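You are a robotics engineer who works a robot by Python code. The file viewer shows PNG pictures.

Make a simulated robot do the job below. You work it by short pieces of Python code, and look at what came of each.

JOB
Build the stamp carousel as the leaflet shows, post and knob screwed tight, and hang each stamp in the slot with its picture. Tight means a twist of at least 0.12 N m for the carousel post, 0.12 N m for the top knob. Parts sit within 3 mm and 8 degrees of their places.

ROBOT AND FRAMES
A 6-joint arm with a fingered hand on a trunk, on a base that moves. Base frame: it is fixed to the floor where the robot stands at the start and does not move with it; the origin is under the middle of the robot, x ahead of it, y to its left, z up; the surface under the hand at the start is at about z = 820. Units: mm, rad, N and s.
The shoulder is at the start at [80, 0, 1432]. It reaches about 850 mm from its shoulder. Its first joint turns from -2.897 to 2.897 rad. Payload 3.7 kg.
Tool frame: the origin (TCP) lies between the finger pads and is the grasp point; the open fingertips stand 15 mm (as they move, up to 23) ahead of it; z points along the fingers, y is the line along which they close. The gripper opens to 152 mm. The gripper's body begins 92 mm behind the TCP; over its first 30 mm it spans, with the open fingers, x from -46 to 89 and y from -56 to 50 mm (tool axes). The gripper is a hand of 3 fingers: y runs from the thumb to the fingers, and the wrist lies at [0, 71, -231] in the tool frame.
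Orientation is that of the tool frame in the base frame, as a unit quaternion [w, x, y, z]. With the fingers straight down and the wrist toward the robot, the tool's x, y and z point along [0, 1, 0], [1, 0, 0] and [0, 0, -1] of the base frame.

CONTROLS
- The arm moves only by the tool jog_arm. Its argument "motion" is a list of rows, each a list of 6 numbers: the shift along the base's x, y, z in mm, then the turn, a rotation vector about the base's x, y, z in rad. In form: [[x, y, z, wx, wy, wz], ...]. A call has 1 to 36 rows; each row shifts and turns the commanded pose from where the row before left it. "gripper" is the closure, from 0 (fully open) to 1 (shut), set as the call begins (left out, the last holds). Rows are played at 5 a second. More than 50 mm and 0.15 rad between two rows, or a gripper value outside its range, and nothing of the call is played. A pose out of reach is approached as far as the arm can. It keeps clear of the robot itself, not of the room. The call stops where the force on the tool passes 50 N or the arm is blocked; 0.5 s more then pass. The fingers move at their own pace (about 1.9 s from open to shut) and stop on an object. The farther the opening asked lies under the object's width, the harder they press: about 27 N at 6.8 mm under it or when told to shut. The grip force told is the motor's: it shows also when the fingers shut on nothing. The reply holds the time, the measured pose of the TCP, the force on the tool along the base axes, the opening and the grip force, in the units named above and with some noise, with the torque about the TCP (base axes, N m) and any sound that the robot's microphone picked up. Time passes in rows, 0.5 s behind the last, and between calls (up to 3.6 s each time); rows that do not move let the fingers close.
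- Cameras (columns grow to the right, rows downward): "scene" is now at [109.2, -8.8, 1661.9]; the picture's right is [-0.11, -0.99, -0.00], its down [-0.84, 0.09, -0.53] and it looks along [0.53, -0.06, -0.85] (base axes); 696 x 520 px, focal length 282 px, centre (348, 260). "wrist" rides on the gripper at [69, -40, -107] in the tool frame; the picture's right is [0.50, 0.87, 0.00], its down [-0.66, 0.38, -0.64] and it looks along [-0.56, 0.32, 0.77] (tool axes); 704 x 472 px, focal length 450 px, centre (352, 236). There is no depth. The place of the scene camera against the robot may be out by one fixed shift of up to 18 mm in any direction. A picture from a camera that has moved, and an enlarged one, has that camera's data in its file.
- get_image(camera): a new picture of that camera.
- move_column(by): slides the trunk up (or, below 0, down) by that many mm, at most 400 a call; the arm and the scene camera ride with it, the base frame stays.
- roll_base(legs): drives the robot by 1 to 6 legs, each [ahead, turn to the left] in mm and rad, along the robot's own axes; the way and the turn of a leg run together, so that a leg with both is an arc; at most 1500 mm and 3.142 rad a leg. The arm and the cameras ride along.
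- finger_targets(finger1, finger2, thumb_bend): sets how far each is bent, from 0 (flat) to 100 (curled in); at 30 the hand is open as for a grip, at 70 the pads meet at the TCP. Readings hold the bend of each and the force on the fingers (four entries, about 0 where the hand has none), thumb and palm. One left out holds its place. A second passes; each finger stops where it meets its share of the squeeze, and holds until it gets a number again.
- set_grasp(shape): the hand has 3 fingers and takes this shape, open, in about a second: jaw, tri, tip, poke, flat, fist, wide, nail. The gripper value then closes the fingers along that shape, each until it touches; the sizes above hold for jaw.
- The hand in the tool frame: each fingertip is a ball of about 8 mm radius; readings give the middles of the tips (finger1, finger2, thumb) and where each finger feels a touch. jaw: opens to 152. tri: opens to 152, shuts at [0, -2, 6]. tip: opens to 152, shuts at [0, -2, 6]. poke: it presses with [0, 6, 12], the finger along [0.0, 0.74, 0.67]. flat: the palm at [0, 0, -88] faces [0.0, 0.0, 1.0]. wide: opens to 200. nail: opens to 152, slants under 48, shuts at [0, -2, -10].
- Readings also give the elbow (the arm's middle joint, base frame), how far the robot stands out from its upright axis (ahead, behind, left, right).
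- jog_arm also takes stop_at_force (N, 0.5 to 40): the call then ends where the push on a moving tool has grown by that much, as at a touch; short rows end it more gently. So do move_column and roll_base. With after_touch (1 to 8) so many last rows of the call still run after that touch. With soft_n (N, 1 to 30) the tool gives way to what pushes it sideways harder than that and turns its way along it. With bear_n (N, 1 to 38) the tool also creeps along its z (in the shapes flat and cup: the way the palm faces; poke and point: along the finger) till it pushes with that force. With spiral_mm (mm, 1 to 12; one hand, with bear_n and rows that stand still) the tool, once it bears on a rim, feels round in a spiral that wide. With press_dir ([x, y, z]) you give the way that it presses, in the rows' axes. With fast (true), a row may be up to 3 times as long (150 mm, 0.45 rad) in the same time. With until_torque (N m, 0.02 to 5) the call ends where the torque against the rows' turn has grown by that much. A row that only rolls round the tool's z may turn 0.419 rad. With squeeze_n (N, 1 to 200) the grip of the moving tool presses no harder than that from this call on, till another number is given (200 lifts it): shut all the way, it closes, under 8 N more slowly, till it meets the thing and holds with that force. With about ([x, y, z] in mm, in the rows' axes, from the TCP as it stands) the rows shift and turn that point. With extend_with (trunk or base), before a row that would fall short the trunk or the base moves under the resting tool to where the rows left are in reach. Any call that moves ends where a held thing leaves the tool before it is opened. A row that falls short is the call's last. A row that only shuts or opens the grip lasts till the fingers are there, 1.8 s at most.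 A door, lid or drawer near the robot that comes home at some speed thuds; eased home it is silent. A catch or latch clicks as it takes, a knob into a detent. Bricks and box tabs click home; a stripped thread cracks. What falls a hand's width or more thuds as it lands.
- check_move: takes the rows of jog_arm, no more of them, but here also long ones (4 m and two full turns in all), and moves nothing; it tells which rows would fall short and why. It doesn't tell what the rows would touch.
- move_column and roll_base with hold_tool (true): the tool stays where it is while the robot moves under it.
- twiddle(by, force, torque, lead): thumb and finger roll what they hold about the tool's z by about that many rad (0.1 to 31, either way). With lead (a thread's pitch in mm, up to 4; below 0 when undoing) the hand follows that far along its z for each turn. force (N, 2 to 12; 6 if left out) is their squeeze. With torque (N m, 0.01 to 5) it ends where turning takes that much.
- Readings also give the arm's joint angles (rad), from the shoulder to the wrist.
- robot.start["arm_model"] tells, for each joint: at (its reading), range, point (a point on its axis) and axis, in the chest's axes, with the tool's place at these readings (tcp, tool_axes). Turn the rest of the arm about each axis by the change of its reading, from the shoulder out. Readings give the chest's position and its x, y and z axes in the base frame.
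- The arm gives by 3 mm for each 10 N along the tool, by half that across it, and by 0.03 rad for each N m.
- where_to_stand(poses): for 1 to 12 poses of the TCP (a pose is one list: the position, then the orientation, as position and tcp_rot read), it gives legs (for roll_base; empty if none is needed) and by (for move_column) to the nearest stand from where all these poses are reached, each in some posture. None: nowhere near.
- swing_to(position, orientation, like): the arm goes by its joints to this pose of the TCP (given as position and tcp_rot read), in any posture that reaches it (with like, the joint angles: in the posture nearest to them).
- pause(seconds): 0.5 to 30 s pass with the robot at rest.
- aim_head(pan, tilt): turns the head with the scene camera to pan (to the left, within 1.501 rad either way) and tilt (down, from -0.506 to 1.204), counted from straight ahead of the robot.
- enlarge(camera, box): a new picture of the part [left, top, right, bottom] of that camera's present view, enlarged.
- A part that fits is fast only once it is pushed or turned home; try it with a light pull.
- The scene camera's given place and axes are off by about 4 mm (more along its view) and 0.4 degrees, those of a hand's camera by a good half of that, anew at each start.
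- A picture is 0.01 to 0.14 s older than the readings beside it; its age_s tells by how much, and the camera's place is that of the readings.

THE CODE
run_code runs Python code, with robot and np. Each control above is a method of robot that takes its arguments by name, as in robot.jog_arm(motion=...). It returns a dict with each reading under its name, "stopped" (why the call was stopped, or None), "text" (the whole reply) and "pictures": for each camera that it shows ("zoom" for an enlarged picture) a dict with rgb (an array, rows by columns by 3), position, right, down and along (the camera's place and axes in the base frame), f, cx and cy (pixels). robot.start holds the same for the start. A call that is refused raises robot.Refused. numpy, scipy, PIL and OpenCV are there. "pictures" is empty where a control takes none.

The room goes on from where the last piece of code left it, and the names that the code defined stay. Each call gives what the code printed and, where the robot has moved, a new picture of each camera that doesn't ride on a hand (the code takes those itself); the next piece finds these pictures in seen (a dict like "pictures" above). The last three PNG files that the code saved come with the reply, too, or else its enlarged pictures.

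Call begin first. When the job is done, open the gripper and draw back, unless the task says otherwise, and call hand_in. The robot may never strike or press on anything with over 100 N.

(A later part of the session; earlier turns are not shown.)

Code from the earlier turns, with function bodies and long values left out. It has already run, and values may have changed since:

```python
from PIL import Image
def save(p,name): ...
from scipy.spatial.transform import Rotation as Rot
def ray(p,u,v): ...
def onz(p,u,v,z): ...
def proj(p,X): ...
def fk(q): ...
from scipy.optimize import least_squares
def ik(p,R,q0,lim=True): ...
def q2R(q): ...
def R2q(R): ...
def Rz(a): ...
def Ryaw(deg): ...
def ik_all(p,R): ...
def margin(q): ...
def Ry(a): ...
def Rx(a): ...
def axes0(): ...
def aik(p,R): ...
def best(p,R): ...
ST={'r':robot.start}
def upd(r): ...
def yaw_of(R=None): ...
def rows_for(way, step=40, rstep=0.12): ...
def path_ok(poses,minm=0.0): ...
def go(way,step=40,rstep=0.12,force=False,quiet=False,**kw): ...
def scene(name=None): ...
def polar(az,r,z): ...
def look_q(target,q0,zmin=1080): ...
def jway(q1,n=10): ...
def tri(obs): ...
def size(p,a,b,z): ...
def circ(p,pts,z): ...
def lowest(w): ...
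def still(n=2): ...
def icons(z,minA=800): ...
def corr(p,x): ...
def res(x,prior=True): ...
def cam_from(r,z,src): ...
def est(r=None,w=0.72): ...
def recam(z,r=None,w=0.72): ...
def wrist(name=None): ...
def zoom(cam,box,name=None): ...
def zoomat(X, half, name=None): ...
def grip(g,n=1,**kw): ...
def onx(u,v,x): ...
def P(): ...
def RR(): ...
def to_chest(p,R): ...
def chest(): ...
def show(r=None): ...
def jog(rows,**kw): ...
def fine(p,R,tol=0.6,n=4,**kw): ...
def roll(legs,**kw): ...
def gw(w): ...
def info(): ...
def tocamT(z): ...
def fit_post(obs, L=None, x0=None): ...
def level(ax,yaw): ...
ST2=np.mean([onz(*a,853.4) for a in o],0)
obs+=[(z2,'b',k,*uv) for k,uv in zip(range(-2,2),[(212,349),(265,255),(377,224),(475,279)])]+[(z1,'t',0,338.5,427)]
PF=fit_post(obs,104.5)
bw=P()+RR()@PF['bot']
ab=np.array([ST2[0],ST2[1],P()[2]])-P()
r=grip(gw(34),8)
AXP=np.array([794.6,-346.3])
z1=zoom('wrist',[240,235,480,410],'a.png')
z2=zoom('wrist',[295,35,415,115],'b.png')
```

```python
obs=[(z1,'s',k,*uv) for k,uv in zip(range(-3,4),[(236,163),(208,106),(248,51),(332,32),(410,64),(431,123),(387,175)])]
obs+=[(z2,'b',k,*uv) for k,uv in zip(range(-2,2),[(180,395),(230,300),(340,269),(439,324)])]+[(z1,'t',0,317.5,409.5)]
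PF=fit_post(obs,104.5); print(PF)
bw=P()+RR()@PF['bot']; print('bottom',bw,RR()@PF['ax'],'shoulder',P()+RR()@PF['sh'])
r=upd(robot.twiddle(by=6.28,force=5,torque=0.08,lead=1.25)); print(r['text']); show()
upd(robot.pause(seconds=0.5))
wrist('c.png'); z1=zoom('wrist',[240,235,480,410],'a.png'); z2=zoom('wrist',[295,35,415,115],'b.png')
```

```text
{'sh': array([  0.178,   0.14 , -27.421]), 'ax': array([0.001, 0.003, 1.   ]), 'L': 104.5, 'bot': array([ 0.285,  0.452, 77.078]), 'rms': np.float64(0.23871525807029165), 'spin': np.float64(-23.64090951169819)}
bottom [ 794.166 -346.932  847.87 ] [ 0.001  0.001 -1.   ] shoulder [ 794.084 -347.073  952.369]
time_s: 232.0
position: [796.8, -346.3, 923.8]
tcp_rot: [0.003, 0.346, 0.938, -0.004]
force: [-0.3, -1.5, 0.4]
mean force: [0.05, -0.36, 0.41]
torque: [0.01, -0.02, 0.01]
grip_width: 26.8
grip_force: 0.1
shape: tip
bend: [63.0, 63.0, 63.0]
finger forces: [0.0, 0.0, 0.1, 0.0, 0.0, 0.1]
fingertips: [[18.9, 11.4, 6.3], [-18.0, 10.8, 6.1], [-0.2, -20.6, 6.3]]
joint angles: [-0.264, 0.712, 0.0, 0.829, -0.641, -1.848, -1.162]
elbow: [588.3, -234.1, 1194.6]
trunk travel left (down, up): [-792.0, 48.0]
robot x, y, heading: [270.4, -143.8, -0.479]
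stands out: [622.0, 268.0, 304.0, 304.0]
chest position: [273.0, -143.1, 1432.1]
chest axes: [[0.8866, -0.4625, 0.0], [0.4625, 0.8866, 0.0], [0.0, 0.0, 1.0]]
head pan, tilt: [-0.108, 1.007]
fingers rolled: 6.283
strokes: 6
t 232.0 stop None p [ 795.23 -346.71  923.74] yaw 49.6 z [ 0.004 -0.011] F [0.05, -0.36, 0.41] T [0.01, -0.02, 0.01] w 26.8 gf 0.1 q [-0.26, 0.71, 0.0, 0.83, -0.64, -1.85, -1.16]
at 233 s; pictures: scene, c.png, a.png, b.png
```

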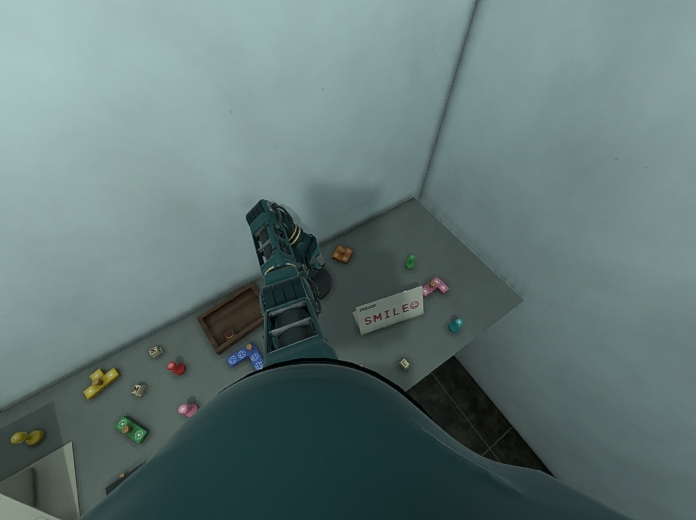

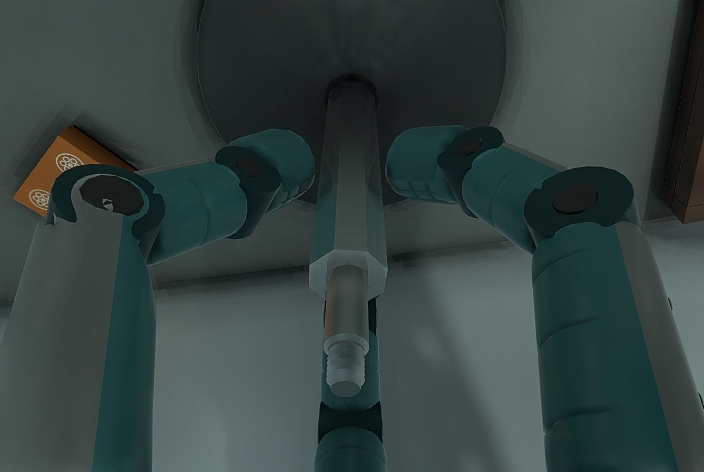

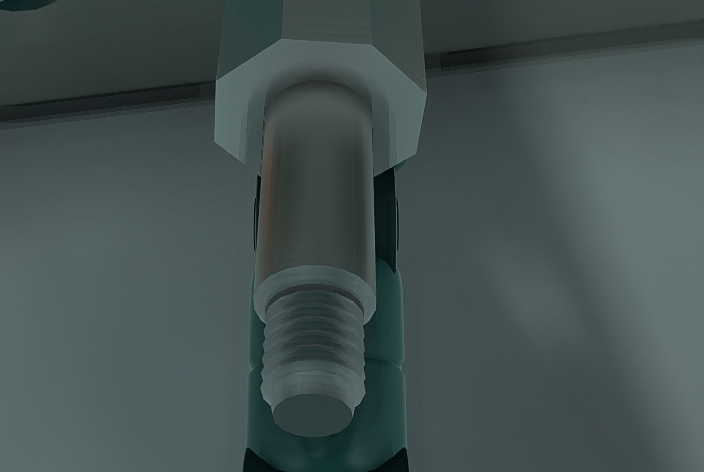

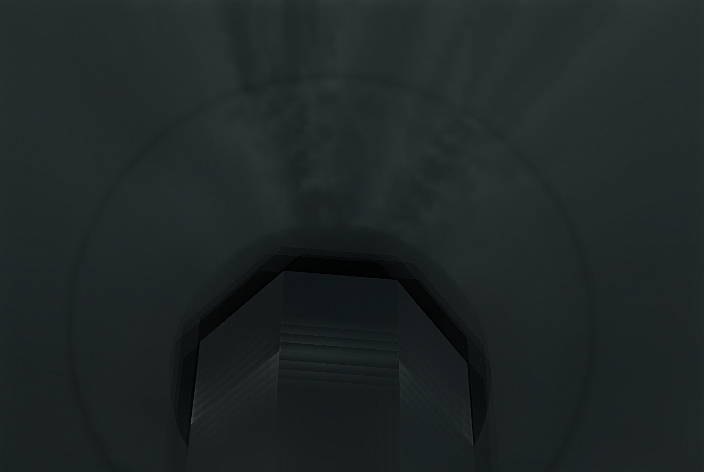

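```python
obs=[(z1,'s',k,*uv) for k,uv in zip(range(-3,3),[(214,141),(216,80),(281,39),(372,43),(426,92),(416,154)])]
obs+=[(z2,'b',k,*uv) for k,uv in zip(range(-2,2),[(200,341),(284,270),(398,280),(468,361)])]+[(z1,'t',0,313,415.5)]
PF=fit_post(obs,104.5); print(PF)
bw=P()+RR()@PF['bot']; print('bottom',bw,RR()@PF['ax'],'shoulder',P()+RR()@PF['sh'])
go((np.array([794.5,-346.8,923.5]),Ryaw(120)),stop_at_force=3); print(fine([794.5,-346.8,923.5],Ryaw(120),tol=0.5))
```

```text
{'sh': array([  0.287,  -0.095, -27.949]), 'ax': array([0.008, 0.006, 1.   ]), 'L': 104.5, 'bot': array([ 1.093,  0.557, 76.546]), 'rms': np.float64(0.2819197015534741), 'spin': np.float64(-3.0771280792240896)}
bottom [ 795.046 -346.412  847.187] [ 0.002 -0.001 -1.   ] shoulder [ 794.845 -346.332  951.687]
t 235.2 stop None p [ 793.26 -346.84  923.62] yaw 120.1 z [-0.004 -0.   ] F [0.3, -0.1, -0.6] T [0.0, 0.0, -0.04] w 26.8 gf 0.0 q [-0.23, 0.4, 0.0, 1.38, -0.5, -1.3, -2.33] 
[-0.723  0.03  -0.333]
at 238 s; pictures: scene
```

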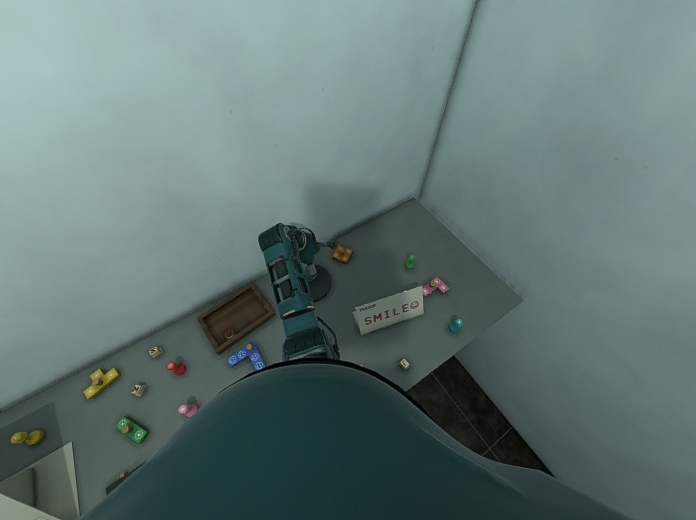

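```python
def tw(by,**kw):
    r=upd(robot.twiddle(by=by,**kw)); print([l for l in r['text'].split('\n')[-4:]],r['stopped']); show(); return r
r=tw(12.56,force=5,torque=0.08,lead=1.25)
upd(robot.pause(seconds=0.5))
wrist('c.png'); z1=zoom('wrist',[240,235,480,410],'a.png'); z2=zoom('wrist',[295,35,415,115],'b.png')
```

```text
['chest axes: [[0.8866, -0.4625, -0.0001], [0.4625, 0.8866, 0.0], [0.0001, 0.0, 1.0]]', 'head pan, tilt: [-0.108, 1.007]', 'fingers rolled: 9.774', 'strokes: 9'] None
t 302.8 stop None p [ 795.72 -346.54  920.12] yaw 39.9 z [-0.005 -0.015] F [-0.17, -0.01, -0.62] T [0.01, -0.04, 0.0] w 26.5 gf 0.0 q [-0.26, 0.79, 0.0, 0.66, -0.58, -1.87, -0.97]
at 303 s; pictures: scene, c.png, a.png, b.png
```

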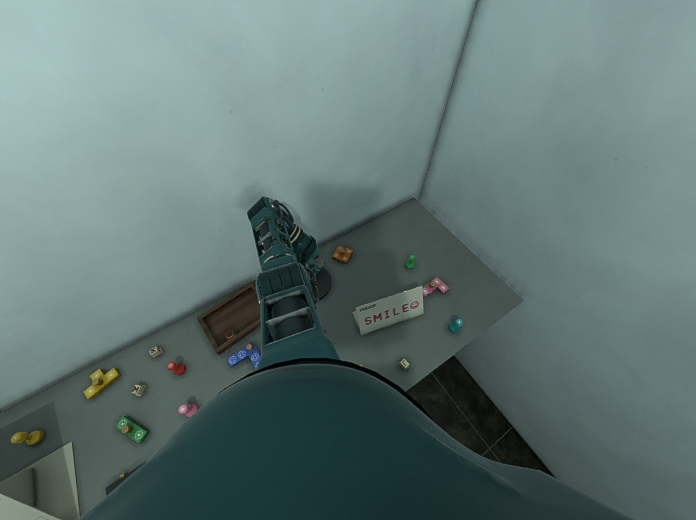

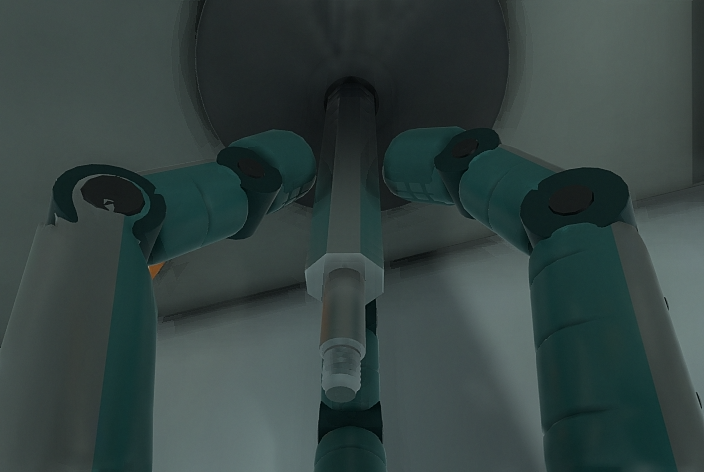

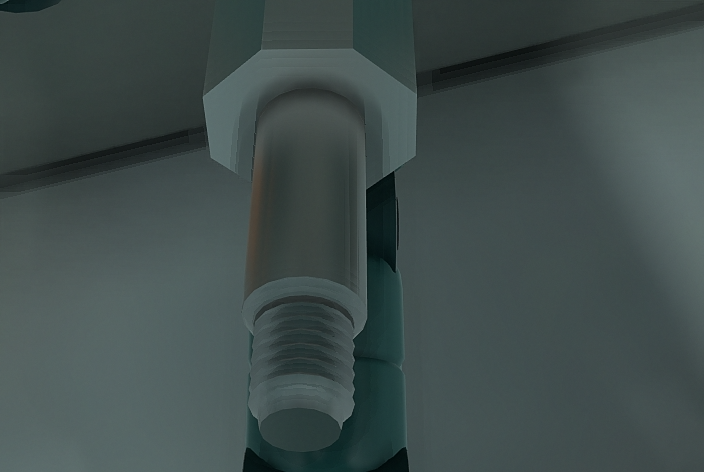

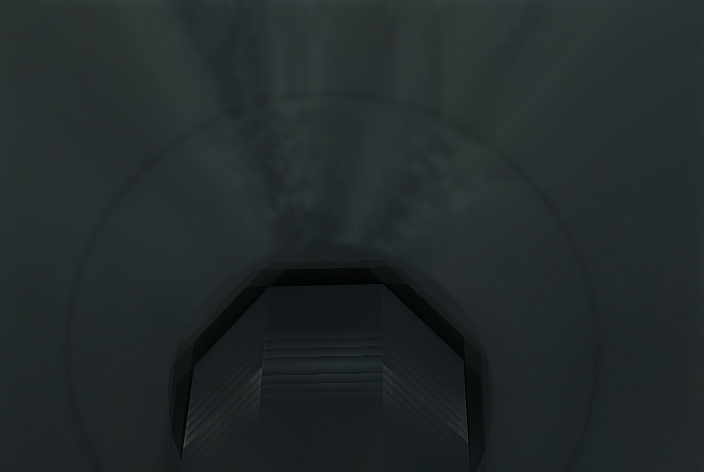

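```python
obs=[(z1,'s',k,*uv) for k,uv in zip(range(-3,3),[(210,157),(203,95),(261,49),(353,48),(417,93),(416,156)])]
obs+=[(z2,'b',k,*uv) for k,uv in zip(range(-2,2),[(193,364),(268,286),(383,284),(464,359)])]+[(z1,'t',0,300.5,430)]
PF=fit_post(obs,104.5); print(PF)
bw=P()+RR()@PF['bot']; print('bottom',bw,RR()@PF['ax'],'shoulder',P()+RR()@PF['sh'])
AXP=np.array([794.7,-346.7])
def stroke(z,y0=138,y1=66,sq=10,wopen=28,tq=0.1,rs=0.09,hold=False,**kw):
    go((np.array([*AXP,z]),Ryaw(y0)),rstep=0.14,quiet=True)
    e=np.array([*AXP,z])-P()
    if np.linalg.norm(e)>1.0: jog([e*0.8,[0]*6])
    grip(1.0,3,squeeze_n=sq)
    n=int(round(np.radians(y0-y1)/rs)); a0=yaw_of()
    r=jog([[0,0,0,0,0,-np.radians(y0-y1)/n]]*n,until_torque=tq,**kw)
    print('turned %.0f'%(a0-yaw_of()),'T',r['torque'],'F',r['force'],'w',r['grip_width'],'gf',r['grip_force'],P().round(1),r['stopped'])
    if r['stopped'] or hold: return r
    grip(gw(wopen),3); return r
for i in range(6):
    r=stroke(919-0.25*i)
    if r['stopped']: break
show()
```

```text
{'sh': array([  0.41 ,  -0.941, -29.576]), 'ax': array([0.005, 0.015, 1.   ]), 'L': 104.5, 'bot': array([ 0.965,  0.588, 74.912]), 'rms': np.float64(0.22597915241657052), 'spin': np.float64(-9.021591872406766)}
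bottom [ 795.185 -346.522  845.177] [ 0.003 -0.001 -1.   ] shoulder [ 794.845 -346.398  949.677]
turned 72 T [0.0, -0.02, 0.04] F [1.7, -0.7, -1.0] w 19.4 gf 9.6 [ 794.  -346.7  918.2] None
turned 72 T [-0.01, 0.02, -0.02] F [1.1, -1.2, 0.1] w 15.9 gf 7.4 [ 795.8 -346.2  919.2] None
turned 72 T [0.0, 0.01, -0.02] F [-0.8, -1.2, -2.5] w 14.4 gf 9.9 [ 794.8 -346.4  917.4] None
turned 72 T [-0.04, -0.02, 0.0] F [0.4, -1.3, -0.5] w 16.3 gf 9.9 [ 794.5 -346.9  917.7] None
turned 72 T [-0.05, 0.01, 0.01] F [-0.2, 0.2, -0.8] w 18.1 gf 6.9 [ 795.2 -346.6  918.2] None
turned 72 T [0.05, -0.04, 0.02] F [3.1, 4.9, 0.2] w 18.6 gf 9.7 [ 793.7 -346.4  917.2] None
t 359.3 stop None p [ 793.52 -347.71  917.27] yaw 66.0 z [-0.003 -0.003] F [0.01, 1.04, -0.25] T [0.04, -0.01, -0.01] w 27.7 gf 0.1 q [-0.27, 0.63, 0.0, 0.96, -0.69, -1.72, -1.42]
at 359 s; pictures: scene
```

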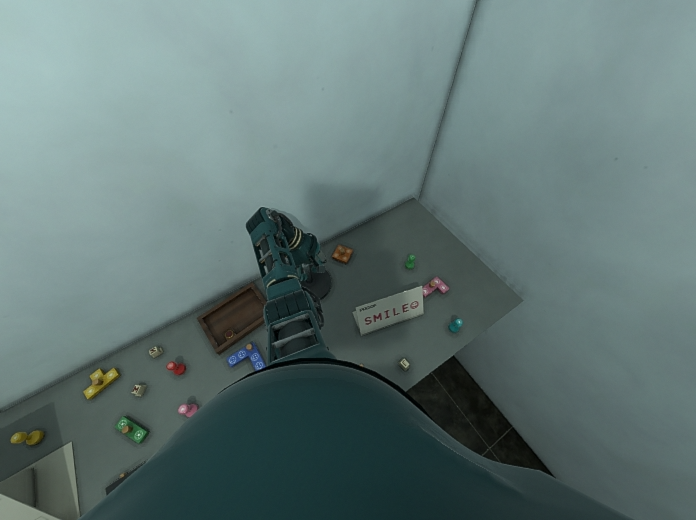

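```python
upd(robot.pause(seconds=0.5))
wrist('c.png'); z1=zoom('wrist',[240,235,480,410],'a.png'); z2=zoom('wrist',[295,35,415,115],'b.png')
```

```text
at 360 s; pictures: scene, c.png, a.png, b.png
```

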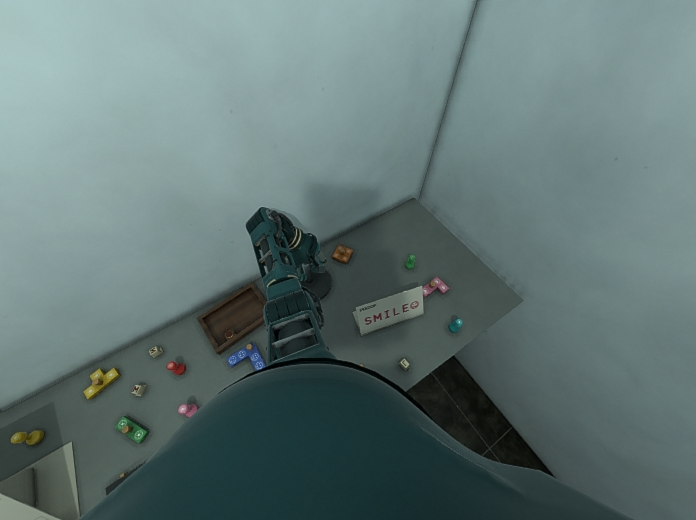

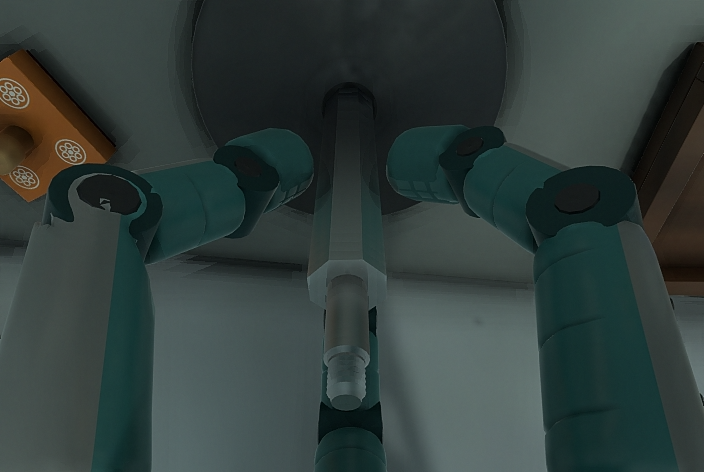

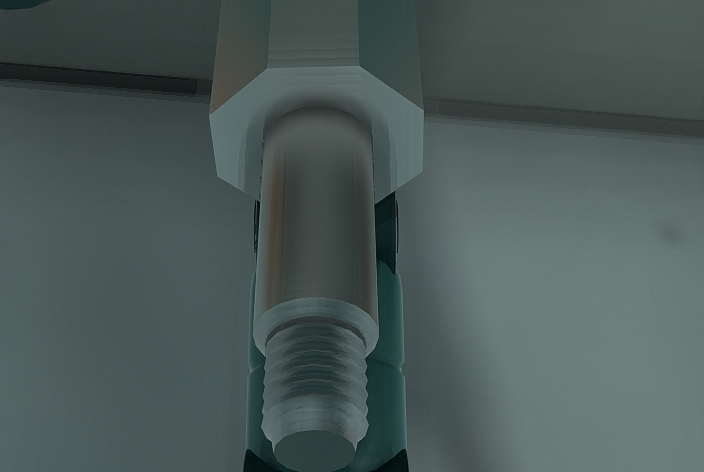

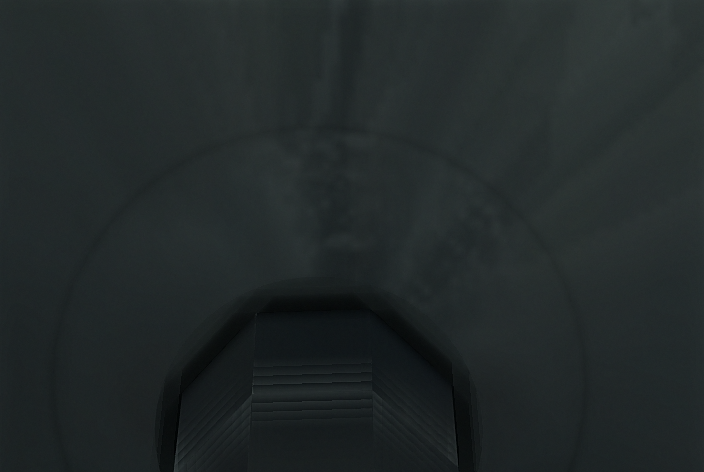

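```python
obs=[(z1,'s',k,*uv) for k,uv in zip(range(-3,3),[(217,176),(209,115),(267,68),(359,66),(424,110),(423,172)])]
obs+=[(z2,'b',k,*uv) for k,uv in zip(range(-2,2),[(181,392),(256,312),(370,308),(453,380)])]+[(z1,'t',0,315,452)]
PF=fit_post(obs,104.5); print(PF)
bw=P()+RR()@PF['bot']; print('bottom',bw,RR()@PF['ax'],'shoulder',P()+RR()@PF['sh'])
AXP=(AXP+(P()+RR()@PF['sh'])[:2])/2
for i in range(14):
    r=stroke(917.5-0.25*i,sq=9)
    if r['stopped']: break
show()
```

```text
{'sh': array([ -0.315,   0.203, -30.681]), 'ax': array([-0.003,  0.004,  1.   ]), 'L': 104.5, 'bot': array([-0.612,  0.592, 73.818]), 'rms': np.float64(0.19003668650134933), 'spin': np.float64(-9.600404151696429)}
bottom [ 794.404 -346.834  843.445] [ 0.001 -0.    -1.   ] shoulder [ 794.305 -346.793  947.945]
turned 67 T [-0.02, 0.02, 0.13] F [0.8, 3.1, -0.1] w 18.5 gf 8.3 [ 795. -347.  917.] stopped in row 14: the torque grew by the amount asked; the commanded pose is now the measured one
t 367.2 stop stopped in row 14: the torque grew by the amount asked; the commanded pose is now the measured one p [ 795.03 -347.03  916.99] yaw 70.8 z [0.005 0.003] F [0.8, 3.1, -0.1] T [-0.02, 0.02, 0.13] w 18.5 gf 8.3 q [-0.27, 0.6, 0.0, 1.01, -0.69, -1.68, -1.5]
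at 367 s; pictures: scene
```

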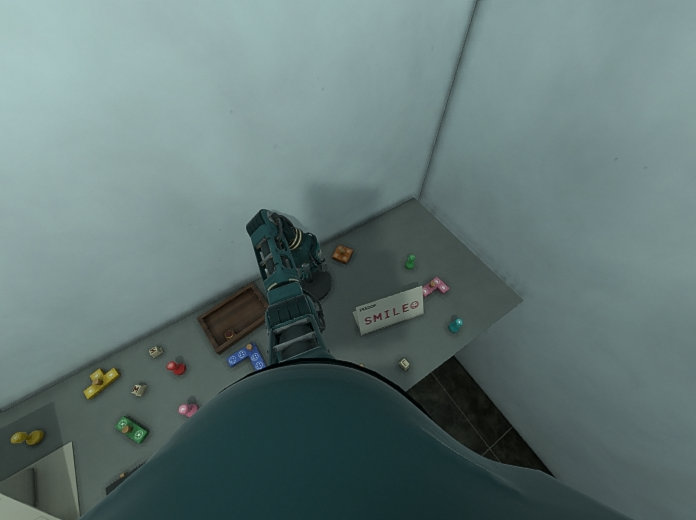

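```python
def avgFT(n=6):
    L=[upd(robot.pause(seconds=0.5)) for i in range(n)]
    return np.mean([r['mean force'] for r in L],0),np.mean([r['torque'] for r in L],0)
print('held',avgFT())
grip(gw(29),4)
go((np.array([*AXP,917]),Ryaw(115)),rstep=0.14); print(fine([*AXP,917],Ryaw(115)))
F0,T0_=avgFT(8); print('free',F0,T0_)
grip(1.0,6,squeeze_n=18); print('gripped',avgFT(),ST['r']['grip_force'],ST['r']['grip_width'])
for i in range(14):
    r=jog([[0,0,0,0,0,-0.015]]*2); F,T=avgFT(4); print('%.1f'%yaw_of(),F,T)
    if T[2]>0.2: break
wrist('c.png'); z1=zoom('wrist',[240,235,480,410],'a.png'); z2=zoom('wrist',[295,35,415,115],'b.png')
```

```text
held (array([0.762, 2.332, 0.157]), array([0.025, 0.003, 0.095]))
t 373.6 stop None p [ 794.06 -346.11  916.05] yaw 115.3 z [-0.004 -0.002] F [-0.1, -0.2, 0.1] T [-0.01, 0.04, -0.01] w 29.4 gf 0.0 q [-0.25, 0.42, 0.0, 1.33, -0.55, -1.31, -2.22] 
[-0.222  0.661 -0.506]
free [ 0.019 -0.018 -0.023] [ 0.01  -0.005 -0.006]
gripped (array([-0.395,  0.555,  0.017]), array([0.01 , 0.   , 0.002])) 18.2 17.2
113.5 [ 1.735 -0.975 -0.035] [-0.02  -0.048  0.075]
111.9 [-1.395 -1.703  0.078] [-0.027  0.005  0.145]
110.2 [-0.723 -0.105  0.035] [0.017 0.    0.148]
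108.4 [-1.54  0.56 -2.49] [0.028 0.012 0.15 ]
106.5 [-1.177  0.098 -1.77 ] [0.035 0.02  0.19 ]
105.3 [-1.382  0.385 -2.165] [0.025 0.012 0.165]
103.2 [-3.14   1.575  0.118] [ 0.06  -0.003  0.19 ]
101.4 [-1.48   0.52  -0.253] [0.02  0.02  0.203]
at 409 s; pictures: scene, c.png, a.png, b.png
```

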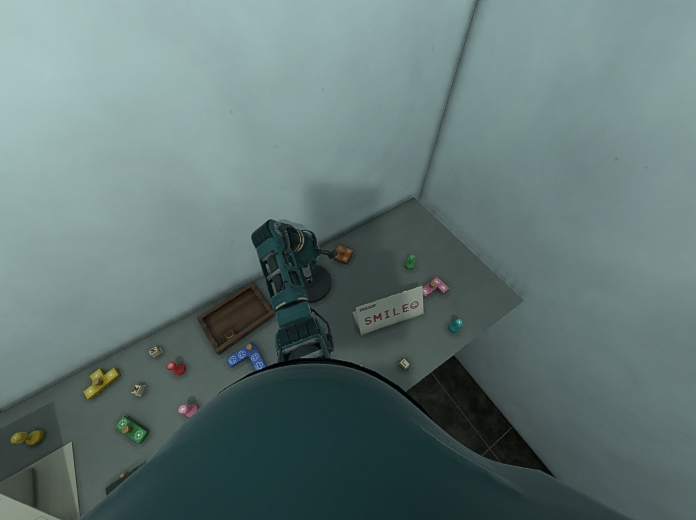

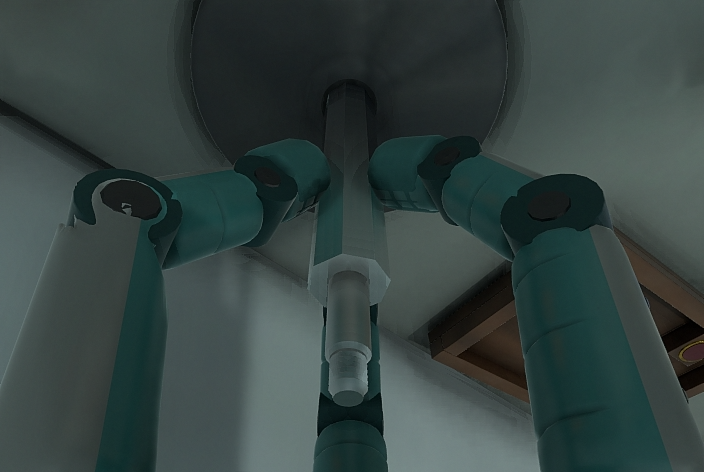

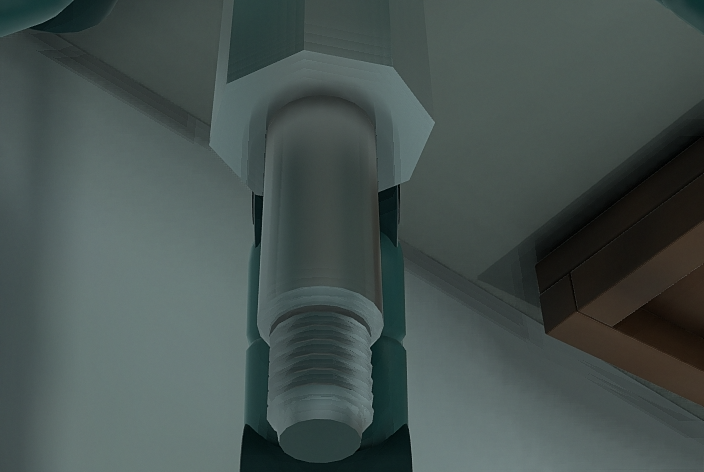

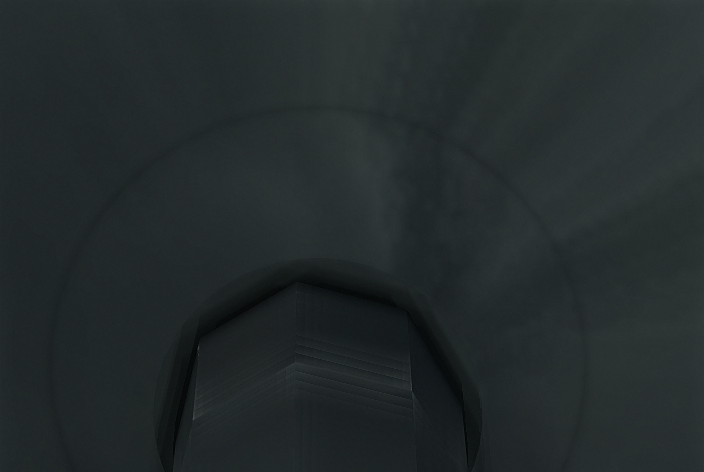

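```python
r=jog([[0,0,0,0,0,-0.012]]*2); print(avgFT(8))
r=jog([[0,0,0,0,0,0.02]]*2); print(avgFT(2))
grip(1.0,3,squeeze_n=6); grip(gw(40),5); show()
go((np.array([*AXP,1010]),Ryaw(105)),stop_at_force=4)
Q=[]
for pos,yaw in (([795,-347,1010],105),([795,-347,1010],140),([790,-347,1010],80)):
    go((np.array(pos,float),Ryaw(yaw))); upd(robot.pause(seconds=0.5)); Q.append(zoomat([794.5,-346.7,965],22))
Image.fromarray(np.hstack([s['rgb'] for s in Q])).save('a.png'); wrist('b.png')
```

```text
(array([-0.071,  2.158, -2.343]), array([ 0.04 , -0.018,  0.204]))
(array([ 0.32 ,  2.835, -0.485]), array([ 0.035, -0.015,  0.095]))
t 419.6 stop None p [ 794.6 -346.8  916.8] yaw 102.2 z [-0.004  0.004] F [-0.09, 0.15, -0.18] T [0.01, 0.02, -0.02] w 39.5 gf 0.1 q [-0.26, 0.47, 0.0, 1.25, -0.63, -1.42, -2.0] 
t 423.8 stop None p [ 794.35 -347.47 1009.94] yaw 105.1 z [ 0.006 -0.003] F [0.4, 0.4, 0.7] T [0.02, 0.02, 0.0] w 39.5 gf 0.1 q [-0.26, 0.5, 0.0, 1.55, -0.61, -1.66, -2.23] 
t 424.1 stop None p [ 795.08 -346.17 1009.79] yaw 105.2 z [-0.002  0.002] F [-0.2, 0.0, -0.2] T [0.0, -0.04, -0.03] w 39.5 gf 0.1 q [-0.26, 0.51, 0.0, 1.54, -0.61, -1.66, -2.24] 
t 426.2 stop None p [ 795.32 -347.39 1009.62] yaw 140.0 z [-0.002 -0.003] F [-0.4, 1.2, -0.2] T [0.01, -0.02, -0.03] w 39.5 gf 0.1 q [-0.19, 0.43, 0.0, 1.68, -0.26, -1.46, -2.8] 
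t 429.0 stop None p [ 790.34 -348.07 1010.64] yaw 79.6 z [ 0.005 -0.002] F [0.5, 1.0, 0.2] T [-0.01, 0.02, -0.04] w 39.5 gf 0.1 q [-0.27, 0.58, 0.0, 1.41, -0.74, -1.87, -1.87]
at 429 s; pictures: scene, b.png
```

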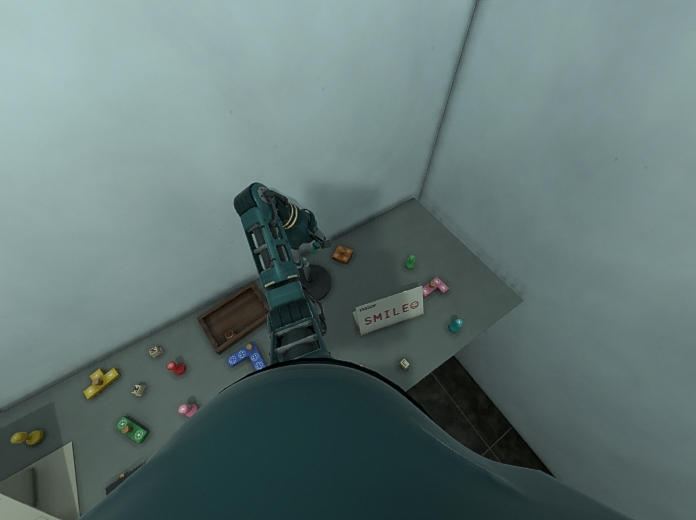

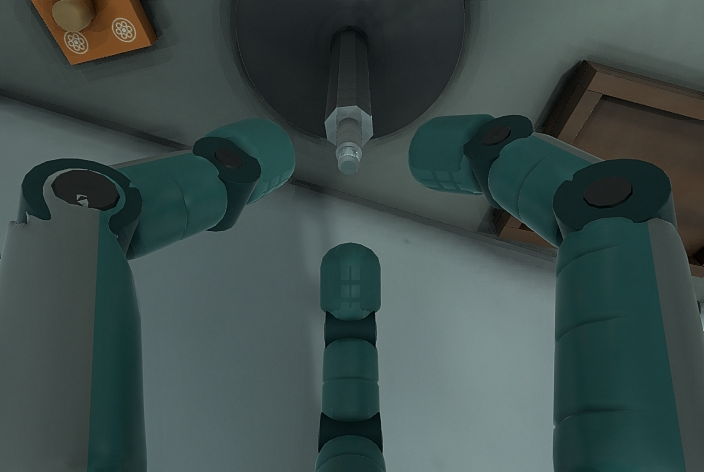

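```python
Image.fromarray(np.vstack([s['rgb'] for s in Q])).save('a.png')
```

```text
at 429 s; pictures: a.png
```

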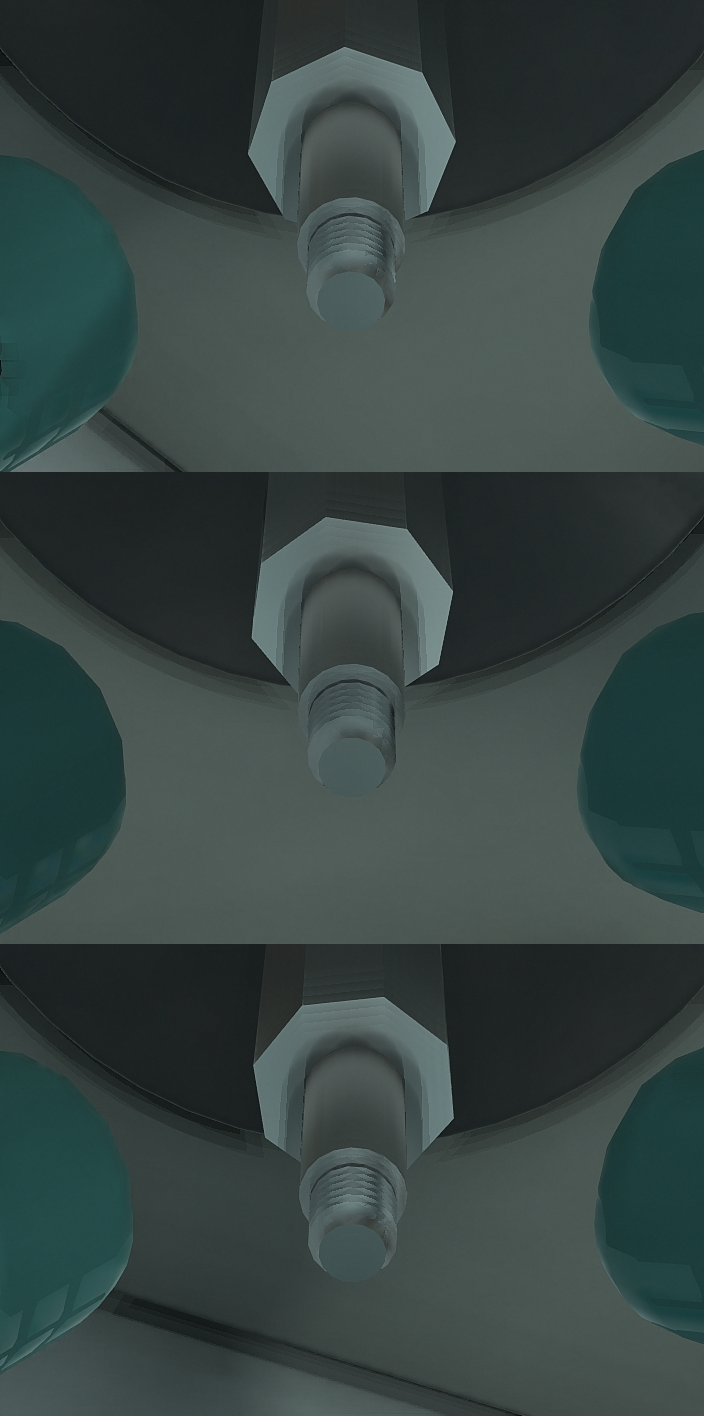

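```python
TOP,e=tri([(Q[0],351,300),(Q[1],352,767-472),(Q[2],351.5,1253-944)]); print(TOP,e)
go((np.array([760,-370,1040]),Ryaw(109)))
roll([[-320,0]])
go((np.array([476,-255,920]),Ryaw(109)),stop_at_force=5); upd(robot.pause(seconds=0.5))
W1=zoomat([474,-255,832],35,'a.png'); wrist('b.png')
```

```text
[ 794.724 -346.706  976.725] [0.11, 0.4, 0.49]
t 430.8 stop None p [ 760.34 -370.78 1040.56] yaw 109.3 z [-0.001 -0.001] F [0.0, 0.1, -0.4] T [0.01, -0.02, -0.02] w 39.5 gf 0.0 q [-0.18, 0.46, 0.0, 1.75, -0.55, -1.73, -2.44] 
base [-9.5, 3.2, -0.478] None [594.0, 268.0, 304.0, 304.0]
t 438.2 stop None p [ 476.89 -256.26  920.52] yaw 109.2 z [-0.001 -0.001] F [0.2, 0.4, 0.1] T [0.02, -0.04, 0.05] w 39.5 gf 0.1 q [-0.1, 0.38, 0.0, 1.41, -0.52, -1.32, -2.28]
at 439 s; pictures: scene, a.png, b.png
```

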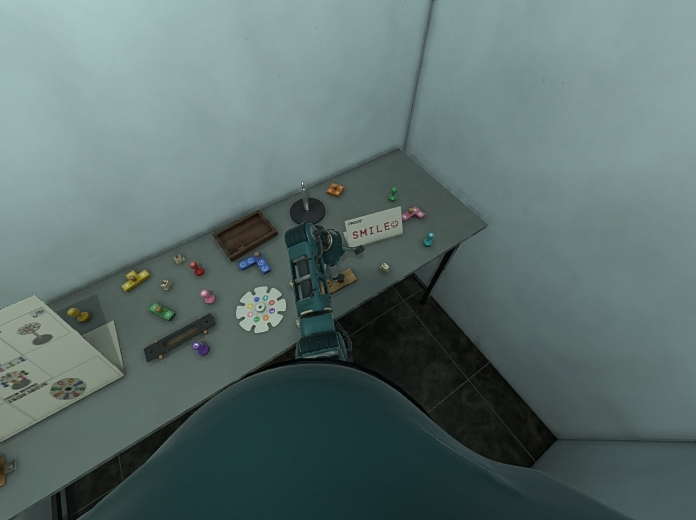

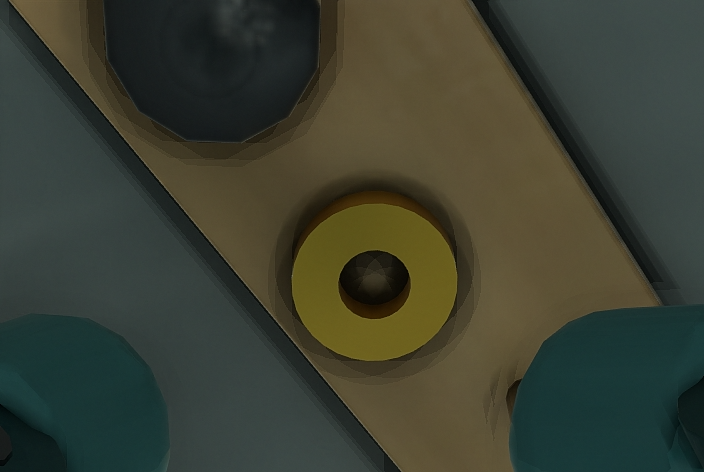

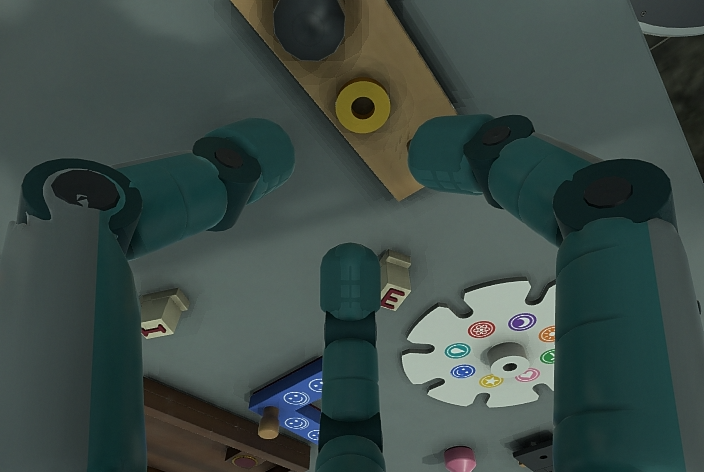

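```python
print(circ(W1,[(292,282),(457,280),(375,361),(375,203),(316,225),(433,225),(316,338),(433,337)],831.4),circ(W1,[(338,285),(411,284),(374,250),(374,319)],831.4))
go((np.array([476.5,-246,895]),Ryaw(122)))
upd(robot.set_grasp(shape='nail')); r=grip(gw(36),10); info(); print(r['grip_width'])
go((np.array([476.5,-246,862]),Ryaw(122)),step=15,stop_at_force=3); upd(robot.pause(seconds=0.5))
W2=zoomat([475,-238,830],32,'a.png'); wrist('b.png')
```

```text
(array([ 476.549, -246.737]), np.float64(12.681141585218938), np.float64(0.15991882128623303)) (array([ 476.568, -246.68 ]), np.float64(5.567000279119294), np.float64(0.008154616039165674))
t 439.5 stop None p [ 476.19 -246.26  895.05] yaw 121.5 z [-0.005 -0.001] F [0.1, -0.3, 0.4] T [0.02, 0.03, 0.0] w 39.5 gf 0.1 q [-0.1, 0.33, 0.0, 1.39, -0.43, -1.17, -2.44] 
{'mean force': [0.14, -0.1, -0.01], 'bend': [66.0, 66.0, 52.0], 'finger forces': [0.0, 0.0, 0.0, 0.0, 0.0, 0.1], 'fingertips': [[23.9, 12.4, -10.0], [-22.1, 13.2, -9.5], [-0.3, -26.6, -9.4]]}
36.2
t 446.6 stop None p [ 477.57 -245.82  861.28] yaw 122.4 z [-0.     0.006] F [0.9, -0.2, 0.3] T [-0.04, 0.02, 0.0] w 36.2 gf 0.1 q [-0.09, 0.34, 0.0, 1.25, -0.44, -1.04, -2.4]
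at 447 s; pictures: scene, a.png, b.png
```

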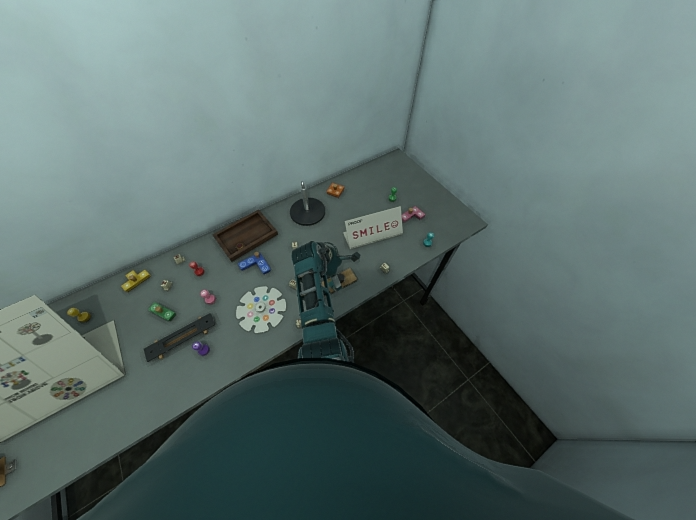

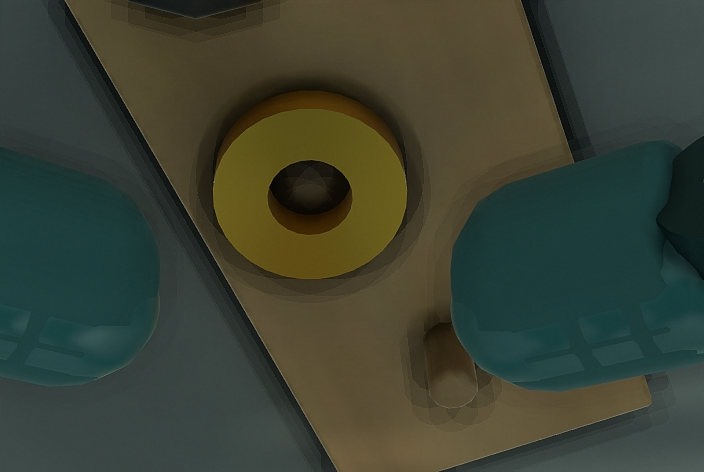

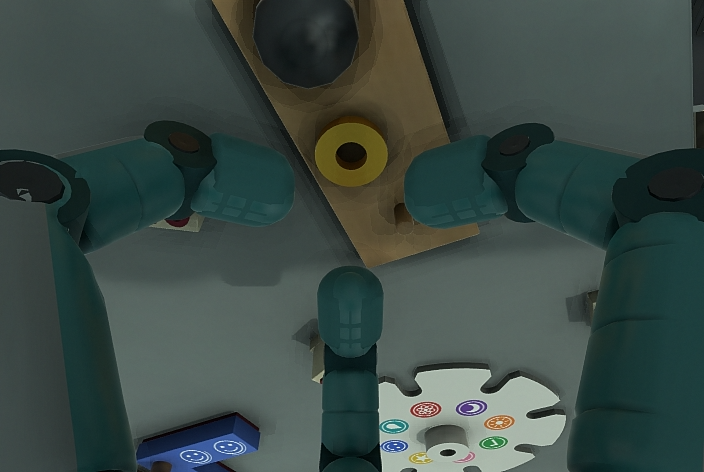

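```python
print(tri([(W1,374.5,284.5),(W2,310,197.5)]))
c=circ(W2,[(213,190),(407,190),(310,279),(310,108),(240,135),(380,135),(242,254),(380,252)],831.4); print(c)
for z in (825,826,827): print(z,np.linalg.norm(onz(W2,310,90,z)[:2]-c[0]))
WC=np.array([476.5,-246.6]); WC=(WC+c[0])/2
go((np.array([*WC,838]),Ryaw(122)),step=10,stop_at_force=3); print(fine([*WC,836],Ryaw(122),tol=0.6))
r=jog([[0,0,-1.5]]*10,stop_at_force=2.5); show(); info()
wrist('a.png')
```

```text
(array([ 476.547, -246.864,  831.754]), [0.13, 0.13])
(array([ 476.815, -246.598]), np.float64(12.694788417306844), np.float64(0.058697760875848104))
825 12.09950500939251
826 12.575202557602386
827 13.050900178555876
t 448.5 stop None p [ 476.73 -245.94  837.19] yaw 121.9 z [ 0.004 -0.001] F [-0.2, -0.4, 0.5] T [-0.02, 0.02, 0.01] w 36.2 gf 0.1 q [-0.1, 0.35, 0.0, 1.15, -0.48, -0.95, -2.34] 
[-0.138 -0.602 -0.392]
t 453.1 stop stopped in row 9: the force on the tool changed by as much as was asked; the commanded pose now lies on the row's line, as far along as the tool got p [ 477.02 -247.68  826.75] yaw 122.2 z [-0.001 -0.004] F [-0.1, -0.5, 1.3] T [0.02, 0.01, 0.01] w 36.3 gf 0.2 q [-0.09, 0.36, 0.0, 1.08, -0.5, -0.91, -2.32] 
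{'bend': [66.0, 66.0, 52.0], 'finger forces': [0.0, 0.6, 0.0, 0.1, 0.3, 0.1], 'fingertips': [[23.9, 12.4, -10.0], [-23.1, 12.1, -9.3], [-0.3, -26.6, -9.4]], 'touch': [None, [-22.8, 12.4, -1.9], [-0.4, -25.9, -2.1]]}
at 453 s; pictures: scene, a.png
```

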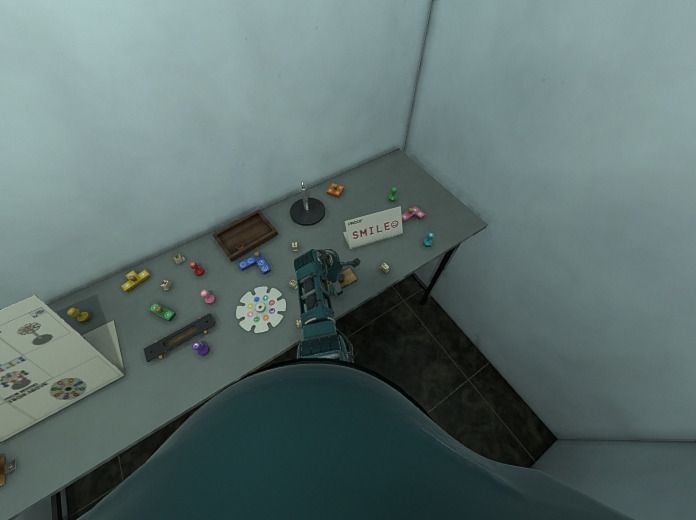

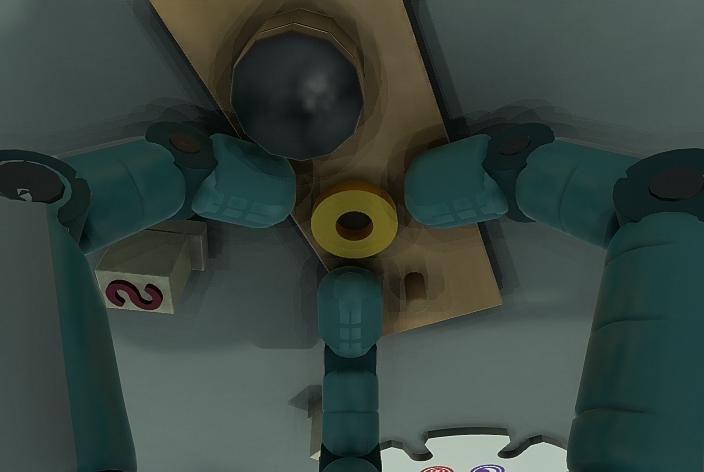

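```python
r=jog([[0]*6]*10,gripper=1.0,squeeze_n=5,bear_n=3); show(); info()
wrist('a.png')
r=jog([[0,0,4]]*2+[[0,0,8]]*3+[[0]*6]*2); show(); info()
wrist('b.png'); W3=zoom('wrist',[270,165,435,275],'c.png')
```

```text
t 455.9 stop None p [ 476.62 -247.83  825.88] yaw 122.2 z [-0.002 -0.004] F [0.1, 0.06, 3.19] T [-0.02, 0.0, 0.0] w 22.5 gf 5.0 q [-0.09, 0.36, 0.0, 1.08, -0.5, -0.91, -2.31] 
{'mean force': [0.1, 0.06, 3.19], 'bend': [71.0, 71.0, 56.0], 'finger forces': [3.3, 4.1, 0.0, 0.0, 2.4, 0.1], 'fingertips': [[15.9, 8.6, -11.4], [-15.0, 8.5, -11.0], [0.0, -18.4, -10.7]], 'touch': [[10.7, 6.5, -6.0], [-10.5, 5.5, -6.5], [0.8, -12.7, -6.9]]}
t 457.7 stop None p [ 477.09 -248.3   857.62] yaw 122.2 z [-0.008 -0.001] F [-0.26, -0.27, -0.06] T [-0.02, 0.03, -0.01] w 20.9 gf 5.0 q [-0.09, 0.34, 0.0, 1.23, -0.46, -1.03, -2.4] 
{'mean force': [-0.26, -0.27, -0.06], 'bend': [71.0, 71.0, 56.0], 'finger forces': [2.9, 2.8, 0.1, 0.0, 2.4, 0.1], 'fingertips': [[15.1, 8.4, -10.1], [-15.5, 9.4, -10.4], [0.0, -18.4, -10.7]], 'touch': [[9.1, 5.5, -3.1], [-10.5, 4.2, -2.5], [1.5, -14.5, -4.3]]}
at 458 s; pictures: scene, a.png, b.png, c.png
```

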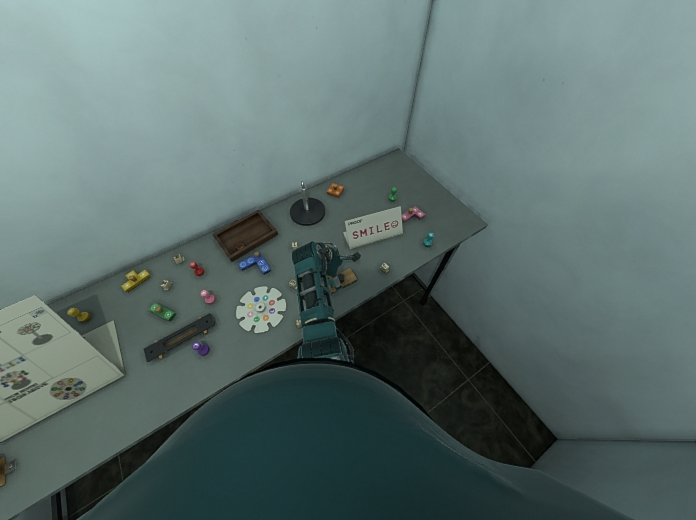

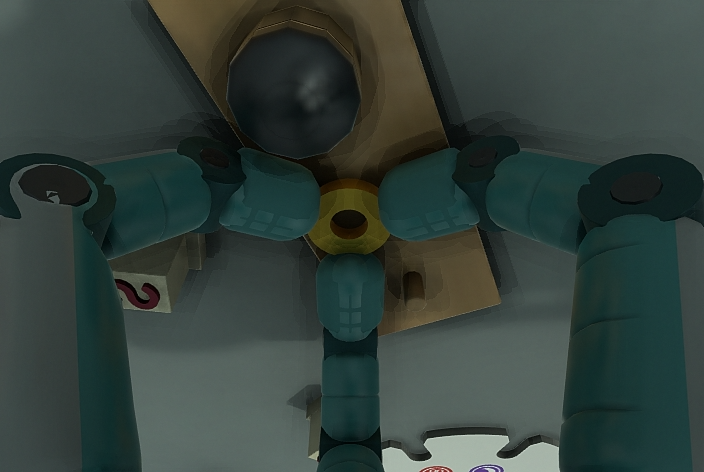

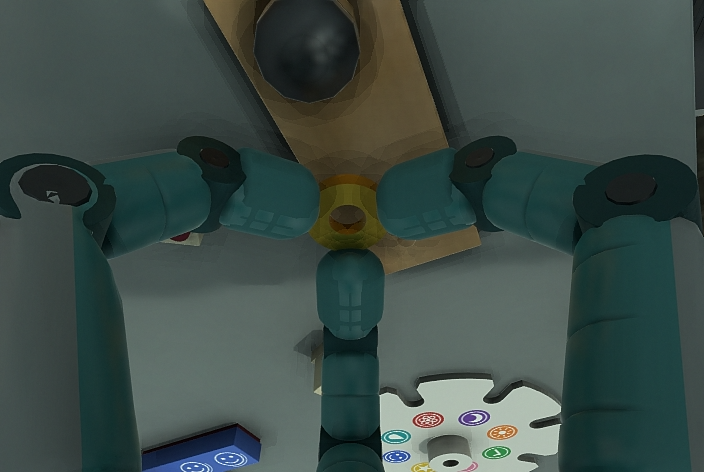

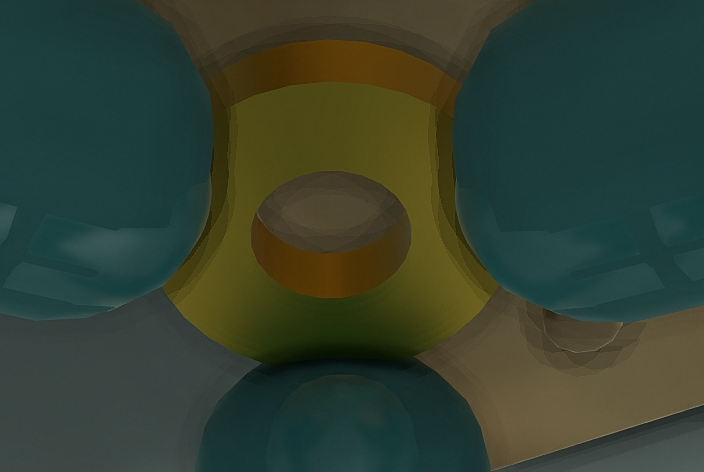

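```python
upd(robot.pause(seconds=6)); info(); W4=zoom('wrist',[270,165,435,275],'a.png')
def fit_ring(z,sets,x0=(0,0,-3,0,0)):
    # sets: list of (radius, dz along tool z from top face, points); tool frame
    cam=tocamT(z)
    def f(x):
        n=Rot.from_rotvec([x[3],x[4],0]).as_matrix()[:,2]; o=[]
        for rad,dz,pts in sets:
            c=x[:3]+n*dz
            for u,v in pts:
                oo,d=ray(cam,u,v); X=oo+d*((c-oo)@n)/(d@n); o.append(np.linalg.norm(X-c)-rad)
        return np.array(o)
    s=least_squares(f,x0); n=Rot.from_rotvec([s.x[3],s.x[4],0]).as_matrix()[:,2]
    return dict(c=s.x[:3],n=n,rms=np.sqrt(np.mean(s.fun**2)))
sets=[(5.55,0,[(251,233),(411,233),(331,171),(331,298),(275,188),(387,188),(275,279),(387,279)]),(12.68,0,[(331,82),(232,106),(435,107),(172,300),(490,298),(250,358),(420,354)]),(12.68,5,[(333,39),(226,68),(445,68)]),(5.55,5,[(331,252)])]
print(fit_ring(W3,sets))
print(np.abs(W4['rgb'].astype(float)-W3['rgb']).mean())
```

```text
{'mean force': [-0.02, -0.02, -0.21], 'bend': [71.0, 71.0, 57.0], 'finger forces': [2.8, 3.2, 0.0, 0.0, 3.2, 0.0], 'fingertips': [[15.1, 8.4, -10.1], [-16.6, 9.2, -10.0], [-0.3, -18.6, -11.2]], 'touch': [[9.0, 7.6, -2.7], [-11.6, 3.4, -3.2], [2.1, -13.4, -3.6]]}
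{'c': array([ 0.259, -0.204, -3.914]), 'n': array([ 0.   , -0.021,  1.   ]), 'rms': np.float64(0.07599547061258485)}
2.6267153794298923
at 464 s; pictures: scene, a.png
```

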